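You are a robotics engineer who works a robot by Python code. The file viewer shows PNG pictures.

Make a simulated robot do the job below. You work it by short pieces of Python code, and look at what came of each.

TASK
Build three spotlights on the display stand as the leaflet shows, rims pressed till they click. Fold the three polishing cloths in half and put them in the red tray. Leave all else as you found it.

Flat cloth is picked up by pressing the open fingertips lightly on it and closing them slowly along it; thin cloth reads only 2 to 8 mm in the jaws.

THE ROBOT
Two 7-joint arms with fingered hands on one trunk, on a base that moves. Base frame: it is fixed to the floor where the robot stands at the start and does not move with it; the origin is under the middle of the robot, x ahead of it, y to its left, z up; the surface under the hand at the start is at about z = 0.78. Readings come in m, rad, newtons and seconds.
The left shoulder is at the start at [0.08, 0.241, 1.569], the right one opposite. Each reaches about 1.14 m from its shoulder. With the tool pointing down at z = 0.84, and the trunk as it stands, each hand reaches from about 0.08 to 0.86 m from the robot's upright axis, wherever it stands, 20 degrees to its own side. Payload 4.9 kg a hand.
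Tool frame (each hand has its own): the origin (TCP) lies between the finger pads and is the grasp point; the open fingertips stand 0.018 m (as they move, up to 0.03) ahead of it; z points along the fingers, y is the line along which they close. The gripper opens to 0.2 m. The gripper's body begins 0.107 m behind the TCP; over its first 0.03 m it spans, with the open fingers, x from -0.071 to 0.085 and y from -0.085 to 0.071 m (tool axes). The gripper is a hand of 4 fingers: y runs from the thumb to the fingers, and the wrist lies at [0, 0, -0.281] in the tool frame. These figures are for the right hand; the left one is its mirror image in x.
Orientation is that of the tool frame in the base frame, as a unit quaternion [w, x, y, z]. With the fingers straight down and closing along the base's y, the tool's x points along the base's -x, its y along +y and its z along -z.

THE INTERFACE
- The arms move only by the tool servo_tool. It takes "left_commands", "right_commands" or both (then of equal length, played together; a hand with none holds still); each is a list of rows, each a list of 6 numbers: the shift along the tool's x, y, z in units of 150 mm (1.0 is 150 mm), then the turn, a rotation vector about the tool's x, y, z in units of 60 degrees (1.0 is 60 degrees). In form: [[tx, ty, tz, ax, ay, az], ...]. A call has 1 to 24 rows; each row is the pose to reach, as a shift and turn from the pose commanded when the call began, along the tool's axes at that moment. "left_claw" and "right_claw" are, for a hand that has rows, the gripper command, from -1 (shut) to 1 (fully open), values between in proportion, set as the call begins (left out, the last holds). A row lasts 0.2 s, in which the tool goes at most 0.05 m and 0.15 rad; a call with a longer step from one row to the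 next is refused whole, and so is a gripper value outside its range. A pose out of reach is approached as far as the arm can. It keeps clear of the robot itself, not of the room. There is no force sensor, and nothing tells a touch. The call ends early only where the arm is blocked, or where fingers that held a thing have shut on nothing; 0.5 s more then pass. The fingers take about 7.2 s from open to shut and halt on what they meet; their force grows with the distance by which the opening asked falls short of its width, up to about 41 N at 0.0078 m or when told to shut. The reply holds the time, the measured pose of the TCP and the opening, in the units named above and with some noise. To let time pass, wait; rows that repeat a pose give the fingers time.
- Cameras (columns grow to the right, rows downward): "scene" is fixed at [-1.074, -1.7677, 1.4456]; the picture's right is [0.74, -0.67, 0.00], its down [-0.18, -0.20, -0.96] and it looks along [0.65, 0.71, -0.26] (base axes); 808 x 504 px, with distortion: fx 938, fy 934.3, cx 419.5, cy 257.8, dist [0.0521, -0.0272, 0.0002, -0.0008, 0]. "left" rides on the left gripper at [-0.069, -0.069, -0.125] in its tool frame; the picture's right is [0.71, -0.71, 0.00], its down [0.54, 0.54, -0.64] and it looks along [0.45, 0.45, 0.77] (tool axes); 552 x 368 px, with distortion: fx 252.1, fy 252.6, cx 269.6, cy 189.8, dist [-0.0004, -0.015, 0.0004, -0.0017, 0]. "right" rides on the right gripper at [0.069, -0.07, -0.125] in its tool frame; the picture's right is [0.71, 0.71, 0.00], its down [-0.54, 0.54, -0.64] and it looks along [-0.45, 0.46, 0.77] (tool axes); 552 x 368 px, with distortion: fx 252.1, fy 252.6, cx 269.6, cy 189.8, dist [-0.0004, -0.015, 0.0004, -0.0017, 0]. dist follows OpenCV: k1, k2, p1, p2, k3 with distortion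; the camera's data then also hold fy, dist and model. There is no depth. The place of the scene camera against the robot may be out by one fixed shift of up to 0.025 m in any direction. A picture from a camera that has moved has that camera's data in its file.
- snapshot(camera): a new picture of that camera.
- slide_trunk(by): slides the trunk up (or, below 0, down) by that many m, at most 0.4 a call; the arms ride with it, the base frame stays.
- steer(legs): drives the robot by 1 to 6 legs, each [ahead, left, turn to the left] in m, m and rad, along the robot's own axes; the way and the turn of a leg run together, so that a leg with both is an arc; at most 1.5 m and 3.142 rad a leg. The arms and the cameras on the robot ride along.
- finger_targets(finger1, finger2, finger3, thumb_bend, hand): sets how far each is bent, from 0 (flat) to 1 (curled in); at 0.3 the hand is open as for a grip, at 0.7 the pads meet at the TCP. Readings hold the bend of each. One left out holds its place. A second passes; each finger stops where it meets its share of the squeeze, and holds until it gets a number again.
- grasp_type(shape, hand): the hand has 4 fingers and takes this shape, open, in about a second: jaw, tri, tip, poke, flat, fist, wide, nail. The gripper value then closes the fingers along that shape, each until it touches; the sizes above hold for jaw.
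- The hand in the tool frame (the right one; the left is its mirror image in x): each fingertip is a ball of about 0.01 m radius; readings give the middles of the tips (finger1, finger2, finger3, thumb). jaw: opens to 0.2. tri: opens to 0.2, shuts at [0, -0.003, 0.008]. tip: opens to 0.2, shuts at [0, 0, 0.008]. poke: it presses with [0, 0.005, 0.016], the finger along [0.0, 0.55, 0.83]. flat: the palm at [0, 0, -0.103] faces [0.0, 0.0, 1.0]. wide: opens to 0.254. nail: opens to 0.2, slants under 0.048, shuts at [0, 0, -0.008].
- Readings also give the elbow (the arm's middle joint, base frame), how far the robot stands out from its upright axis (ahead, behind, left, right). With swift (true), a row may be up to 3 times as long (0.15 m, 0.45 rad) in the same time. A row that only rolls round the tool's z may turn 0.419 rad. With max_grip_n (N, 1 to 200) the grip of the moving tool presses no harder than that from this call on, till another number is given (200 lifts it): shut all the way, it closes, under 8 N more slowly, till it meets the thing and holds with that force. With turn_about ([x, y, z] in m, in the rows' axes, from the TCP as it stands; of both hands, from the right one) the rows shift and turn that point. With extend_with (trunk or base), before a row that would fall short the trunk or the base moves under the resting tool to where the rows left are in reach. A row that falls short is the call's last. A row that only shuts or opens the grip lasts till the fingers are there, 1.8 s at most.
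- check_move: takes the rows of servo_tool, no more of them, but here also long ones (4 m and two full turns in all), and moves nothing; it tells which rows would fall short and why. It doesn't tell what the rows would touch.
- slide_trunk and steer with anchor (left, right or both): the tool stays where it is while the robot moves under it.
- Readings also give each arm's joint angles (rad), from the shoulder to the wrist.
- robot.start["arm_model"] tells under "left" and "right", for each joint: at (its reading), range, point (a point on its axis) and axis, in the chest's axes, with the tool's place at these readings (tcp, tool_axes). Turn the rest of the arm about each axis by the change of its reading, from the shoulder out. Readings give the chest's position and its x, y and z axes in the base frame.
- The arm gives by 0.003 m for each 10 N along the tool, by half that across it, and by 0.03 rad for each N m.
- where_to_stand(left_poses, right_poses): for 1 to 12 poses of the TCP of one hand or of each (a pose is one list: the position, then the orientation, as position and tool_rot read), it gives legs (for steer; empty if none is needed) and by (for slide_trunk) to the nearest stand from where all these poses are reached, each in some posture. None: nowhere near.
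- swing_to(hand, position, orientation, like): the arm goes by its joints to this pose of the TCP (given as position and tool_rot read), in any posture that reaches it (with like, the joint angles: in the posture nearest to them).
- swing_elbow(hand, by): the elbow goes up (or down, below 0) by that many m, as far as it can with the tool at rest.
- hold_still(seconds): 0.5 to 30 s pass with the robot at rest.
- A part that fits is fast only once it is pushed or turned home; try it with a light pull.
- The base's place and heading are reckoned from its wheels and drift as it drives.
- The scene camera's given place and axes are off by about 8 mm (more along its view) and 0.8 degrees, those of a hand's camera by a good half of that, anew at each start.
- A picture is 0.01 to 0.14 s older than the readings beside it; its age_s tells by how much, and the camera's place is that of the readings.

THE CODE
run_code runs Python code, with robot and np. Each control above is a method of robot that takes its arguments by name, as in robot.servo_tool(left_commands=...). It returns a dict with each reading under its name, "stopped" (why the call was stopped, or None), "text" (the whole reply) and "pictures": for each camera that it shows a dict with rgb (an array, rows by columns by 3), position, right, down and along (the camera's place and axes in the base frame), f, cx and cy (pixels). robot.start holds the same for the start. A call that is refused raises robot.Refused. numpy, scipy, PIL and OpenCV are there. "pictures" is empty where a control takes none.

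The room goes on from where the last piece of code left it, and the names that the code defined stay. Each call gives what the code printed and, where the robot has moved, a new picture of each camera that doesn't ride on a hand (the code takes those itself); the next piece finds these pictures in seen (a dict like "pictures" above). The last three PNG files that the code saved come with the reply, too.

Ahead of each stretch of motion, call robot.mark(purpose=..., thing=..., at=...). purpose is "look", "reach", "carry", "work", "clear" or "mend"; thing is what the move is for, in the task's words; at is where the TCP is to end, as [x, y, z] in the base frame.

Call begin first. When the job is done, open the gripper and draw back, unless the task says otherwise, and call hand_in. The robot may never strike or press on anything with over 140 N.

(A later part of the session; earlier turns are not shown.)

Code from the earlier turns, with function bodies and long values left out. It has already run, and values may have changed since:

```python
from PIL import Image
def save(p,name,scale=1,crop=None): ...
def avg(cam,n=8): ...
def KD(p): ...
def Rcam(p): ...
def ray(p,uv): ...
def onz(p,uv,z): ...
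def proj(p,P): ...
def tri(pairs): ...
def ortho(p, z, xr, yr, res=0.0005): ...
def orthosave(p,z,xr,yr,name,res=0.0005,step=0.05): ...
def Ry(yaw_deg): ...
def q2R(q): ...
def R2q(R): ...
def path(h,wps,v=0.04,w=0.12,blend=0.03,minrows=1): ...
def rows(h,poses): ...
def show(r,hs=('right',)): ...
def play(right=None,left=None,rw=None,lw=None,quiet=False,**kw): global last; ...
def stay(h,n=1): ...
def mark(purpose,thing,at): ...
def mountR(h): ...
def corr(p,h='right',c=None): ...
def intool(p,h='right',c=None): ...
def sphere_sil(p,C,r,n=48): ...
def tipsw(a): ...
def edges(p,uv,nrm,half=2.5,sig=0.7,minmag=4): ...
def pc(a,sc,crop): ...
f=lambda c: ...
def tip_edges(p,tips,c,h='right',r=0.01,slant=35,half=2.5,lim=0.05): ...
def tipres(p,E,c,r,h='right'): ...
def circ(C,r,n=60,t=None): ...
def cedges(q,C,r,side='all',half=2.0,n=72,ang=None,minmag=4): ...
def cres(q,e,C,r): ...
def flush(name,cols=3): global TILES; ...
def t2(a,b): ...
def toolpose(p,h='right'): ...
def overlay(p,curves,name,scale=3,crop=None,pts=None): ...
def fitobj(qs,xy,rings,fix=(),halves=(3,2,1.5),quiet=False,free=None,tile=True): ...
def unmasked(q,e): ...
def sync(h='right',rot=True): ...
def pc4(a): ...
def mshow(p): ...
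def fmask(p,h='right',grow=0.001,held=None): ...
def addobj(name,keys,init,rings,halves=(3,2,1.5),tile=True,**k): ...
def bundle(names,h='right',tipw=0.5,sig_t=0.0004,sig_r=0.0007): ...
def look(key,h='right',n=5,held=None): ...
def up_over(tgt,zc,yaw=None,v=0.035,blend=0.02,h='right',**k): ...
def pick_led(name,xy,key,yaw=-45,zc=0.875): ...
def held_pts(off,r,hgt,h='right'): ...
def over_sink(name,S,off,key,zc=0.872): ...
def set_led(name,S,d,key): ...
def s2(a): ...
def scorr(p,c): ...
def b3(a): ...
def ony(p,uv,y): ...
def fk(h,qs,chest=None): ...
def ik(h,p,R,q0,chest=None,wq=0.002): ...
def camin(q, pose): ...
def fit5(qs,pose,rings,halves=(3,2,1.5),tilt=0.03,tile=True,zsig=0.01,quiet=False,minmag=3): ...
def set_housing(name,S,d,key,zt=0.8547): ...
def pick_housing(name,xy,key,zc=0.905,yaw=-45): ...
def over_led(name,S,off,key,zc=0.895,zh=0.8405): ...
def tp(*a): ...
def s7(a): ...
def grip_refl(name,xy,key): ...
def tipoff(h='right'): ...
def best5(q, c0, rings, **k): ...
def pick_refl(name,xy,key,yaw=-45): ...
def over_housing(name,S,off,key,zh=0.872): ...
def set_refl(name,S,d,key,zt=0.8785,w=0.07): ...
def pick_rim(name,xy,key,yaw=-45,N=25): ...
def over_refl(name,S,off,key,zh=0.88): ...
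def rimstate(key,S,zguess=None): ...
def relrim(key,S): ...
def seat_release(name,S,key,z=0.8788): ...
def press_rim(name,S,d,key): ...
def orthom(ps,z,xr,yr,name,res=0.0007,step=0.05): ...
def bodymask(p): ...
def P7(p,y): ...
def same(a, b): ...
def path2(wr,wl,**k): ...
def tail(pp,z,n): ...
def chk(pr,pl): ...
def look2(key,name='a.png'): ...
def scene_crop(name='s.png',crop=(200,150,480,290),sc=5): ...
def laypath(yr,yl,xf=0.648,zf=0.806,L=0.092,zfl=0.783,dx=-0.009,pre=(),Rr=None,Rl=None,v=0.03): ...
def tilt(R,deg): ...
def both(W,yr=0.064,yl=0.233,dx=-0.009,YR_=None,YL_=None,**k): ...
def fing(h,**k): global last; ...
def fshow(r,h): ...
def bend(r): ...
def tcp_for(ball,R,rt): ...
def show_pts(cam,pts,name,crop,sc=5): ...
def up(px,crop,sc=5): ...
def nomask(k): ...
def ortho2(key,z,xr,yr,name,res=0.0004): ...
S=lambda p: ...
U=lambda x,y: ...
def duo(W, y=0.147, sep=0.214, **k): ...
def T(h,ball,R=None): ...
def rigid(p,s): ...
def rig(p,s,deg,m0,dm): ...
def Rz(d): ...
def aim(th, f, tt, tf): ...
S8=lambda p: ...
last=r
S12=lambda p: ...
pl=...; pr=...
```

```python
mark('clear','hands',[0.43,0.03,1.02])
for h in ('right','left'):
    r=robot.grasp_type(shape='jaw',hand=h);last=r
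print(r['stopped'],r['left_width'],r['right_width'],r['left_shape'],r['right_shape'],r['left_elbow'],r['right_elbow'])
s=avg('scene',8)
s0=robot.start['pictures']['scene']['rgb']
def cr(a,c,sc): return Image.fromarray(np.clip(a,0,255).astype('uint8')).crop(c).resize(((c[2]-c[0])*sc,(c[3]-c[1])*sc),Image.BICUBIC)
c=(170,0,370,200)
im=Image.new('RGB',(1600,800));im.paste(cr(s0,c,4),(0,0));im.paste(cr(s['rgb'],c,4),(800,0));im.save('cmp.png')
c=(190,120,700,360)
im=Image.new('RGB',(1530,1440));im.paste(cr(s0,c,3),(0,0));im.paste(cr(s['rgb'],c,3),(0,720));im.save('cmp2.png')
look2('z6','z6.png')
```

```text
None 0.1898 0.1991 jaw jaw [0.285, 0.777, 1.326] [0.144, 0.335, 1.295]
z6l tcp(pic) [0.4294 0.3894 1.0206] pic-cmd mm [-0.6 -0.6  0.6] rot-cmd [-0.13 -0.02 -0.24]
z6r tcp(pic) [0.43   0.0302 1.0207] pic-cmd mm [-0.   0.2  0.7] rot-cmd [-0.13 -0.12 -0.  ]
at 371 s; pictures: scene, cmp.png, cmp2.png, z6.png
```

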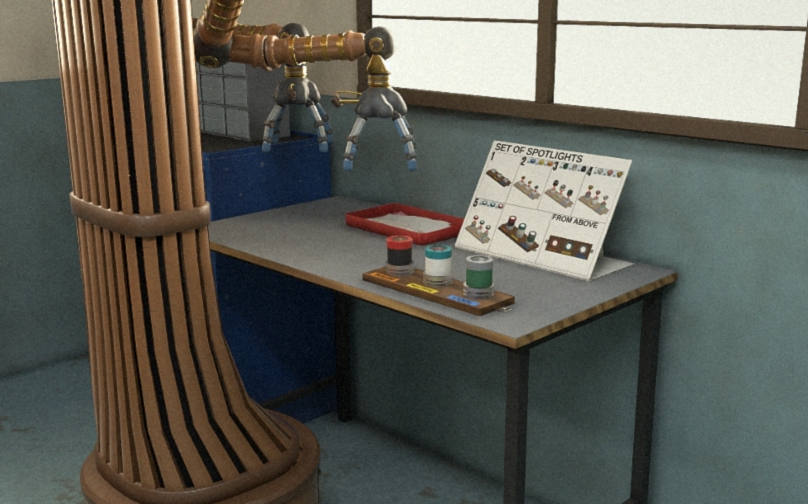

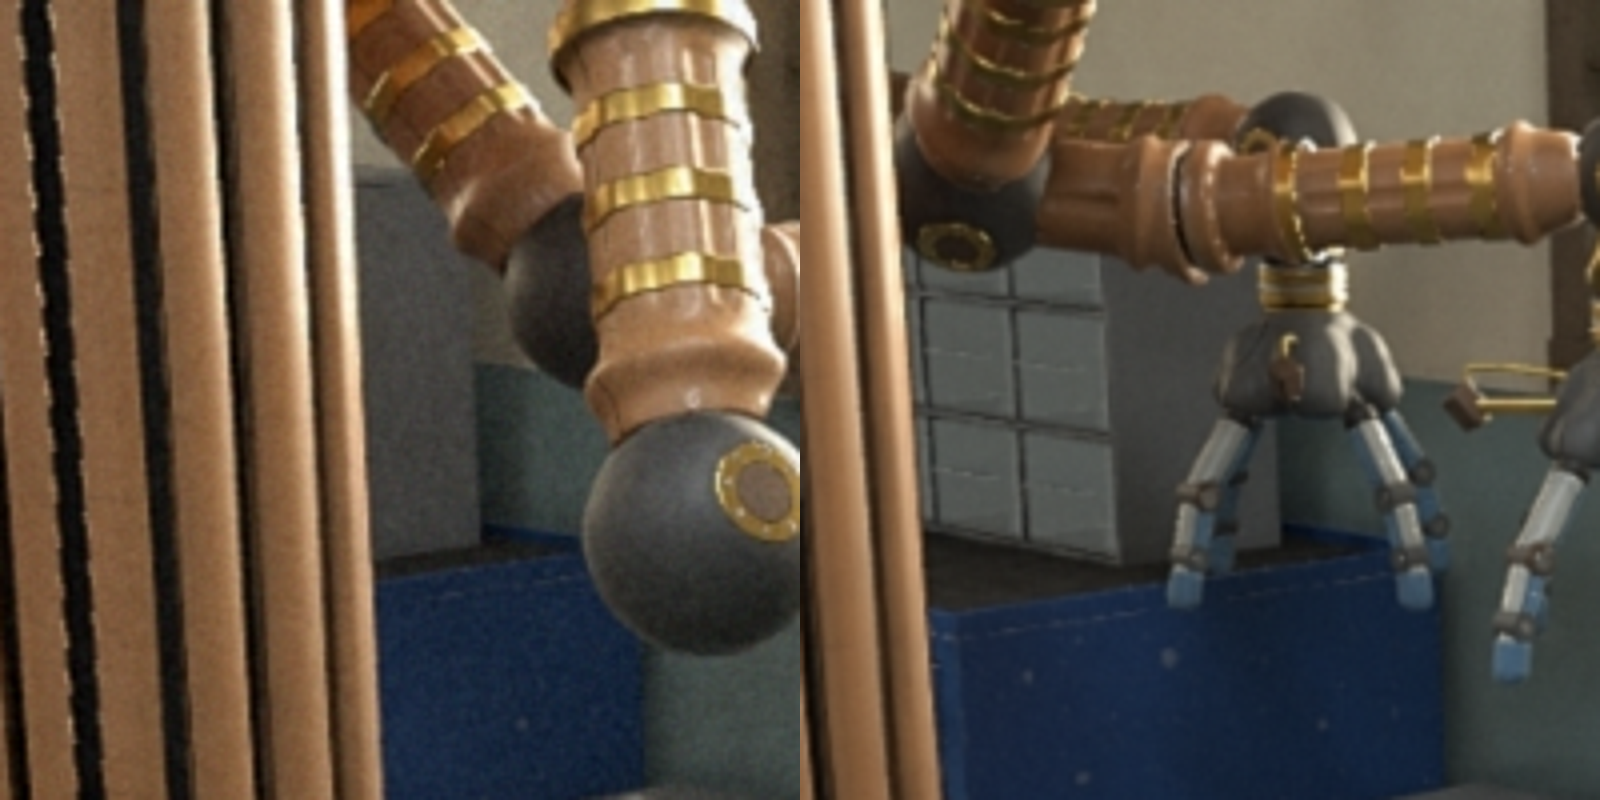

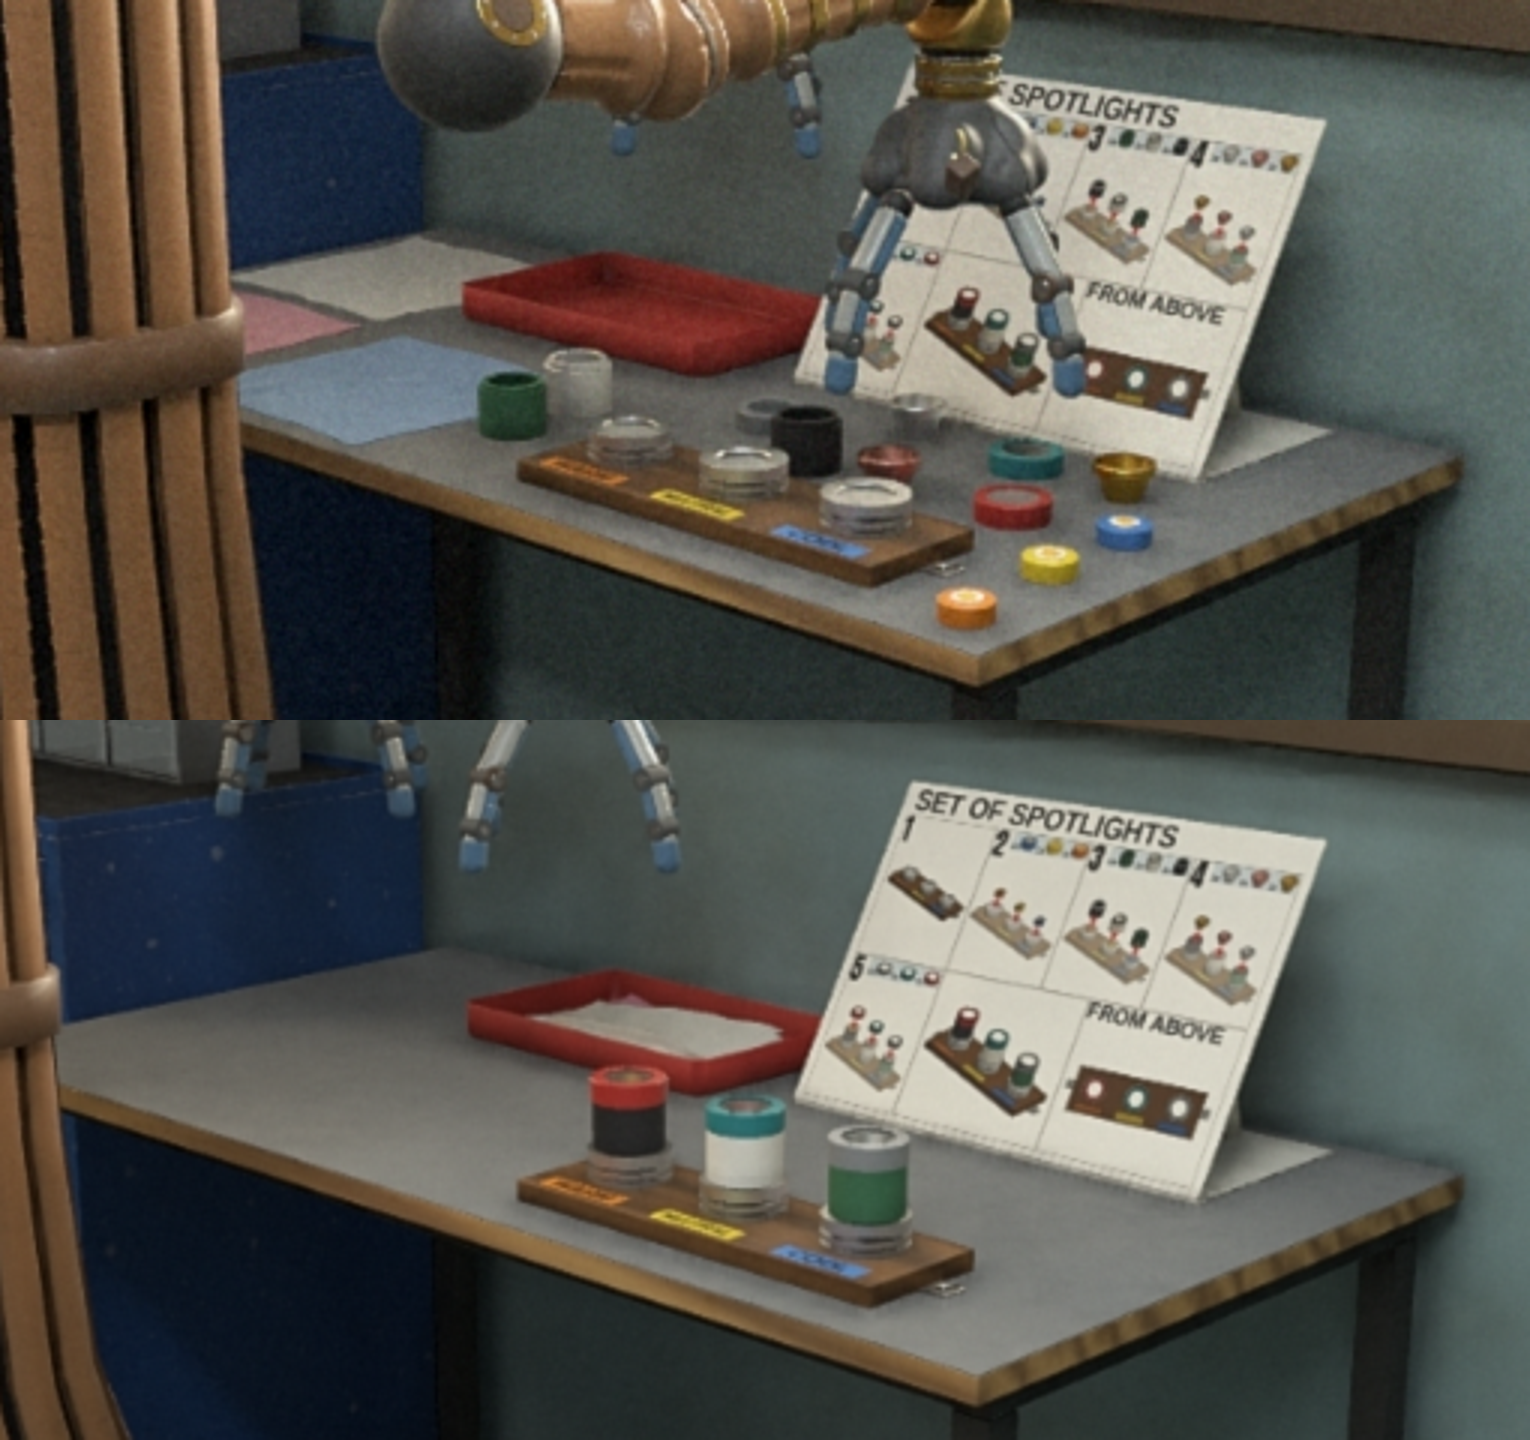

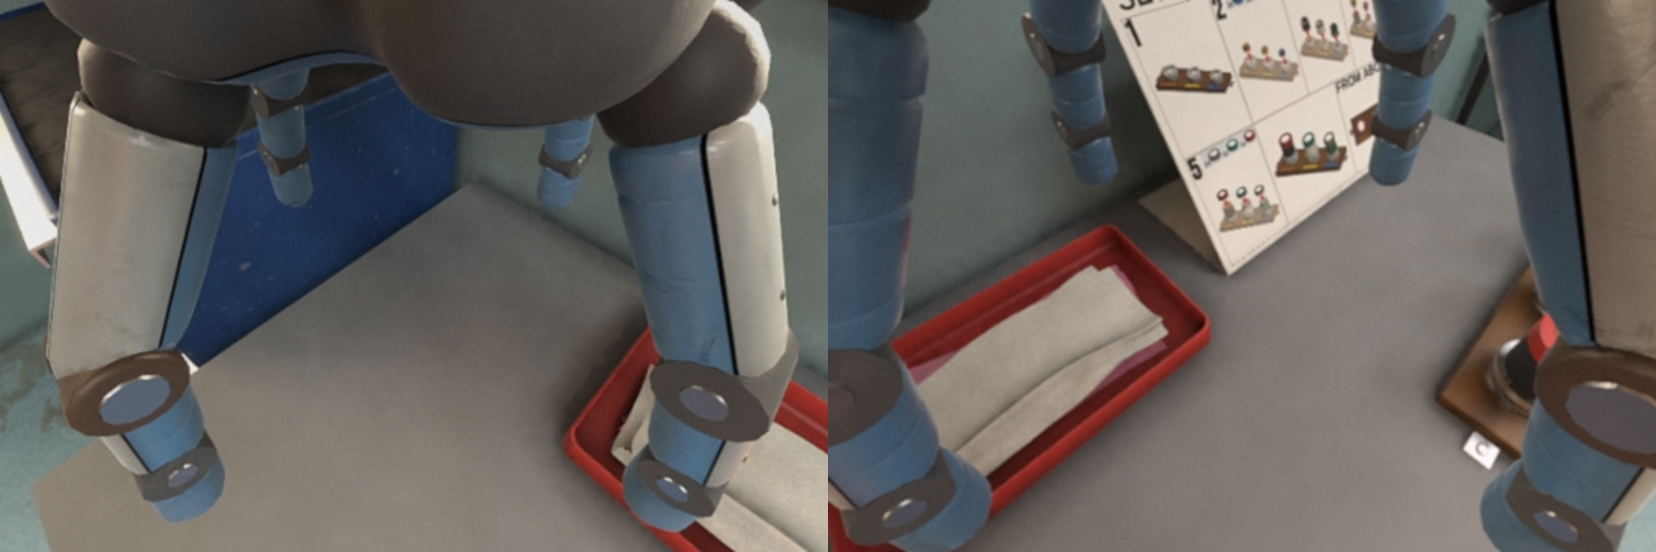

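Request:
hand_in()

```text
Handed in.
```

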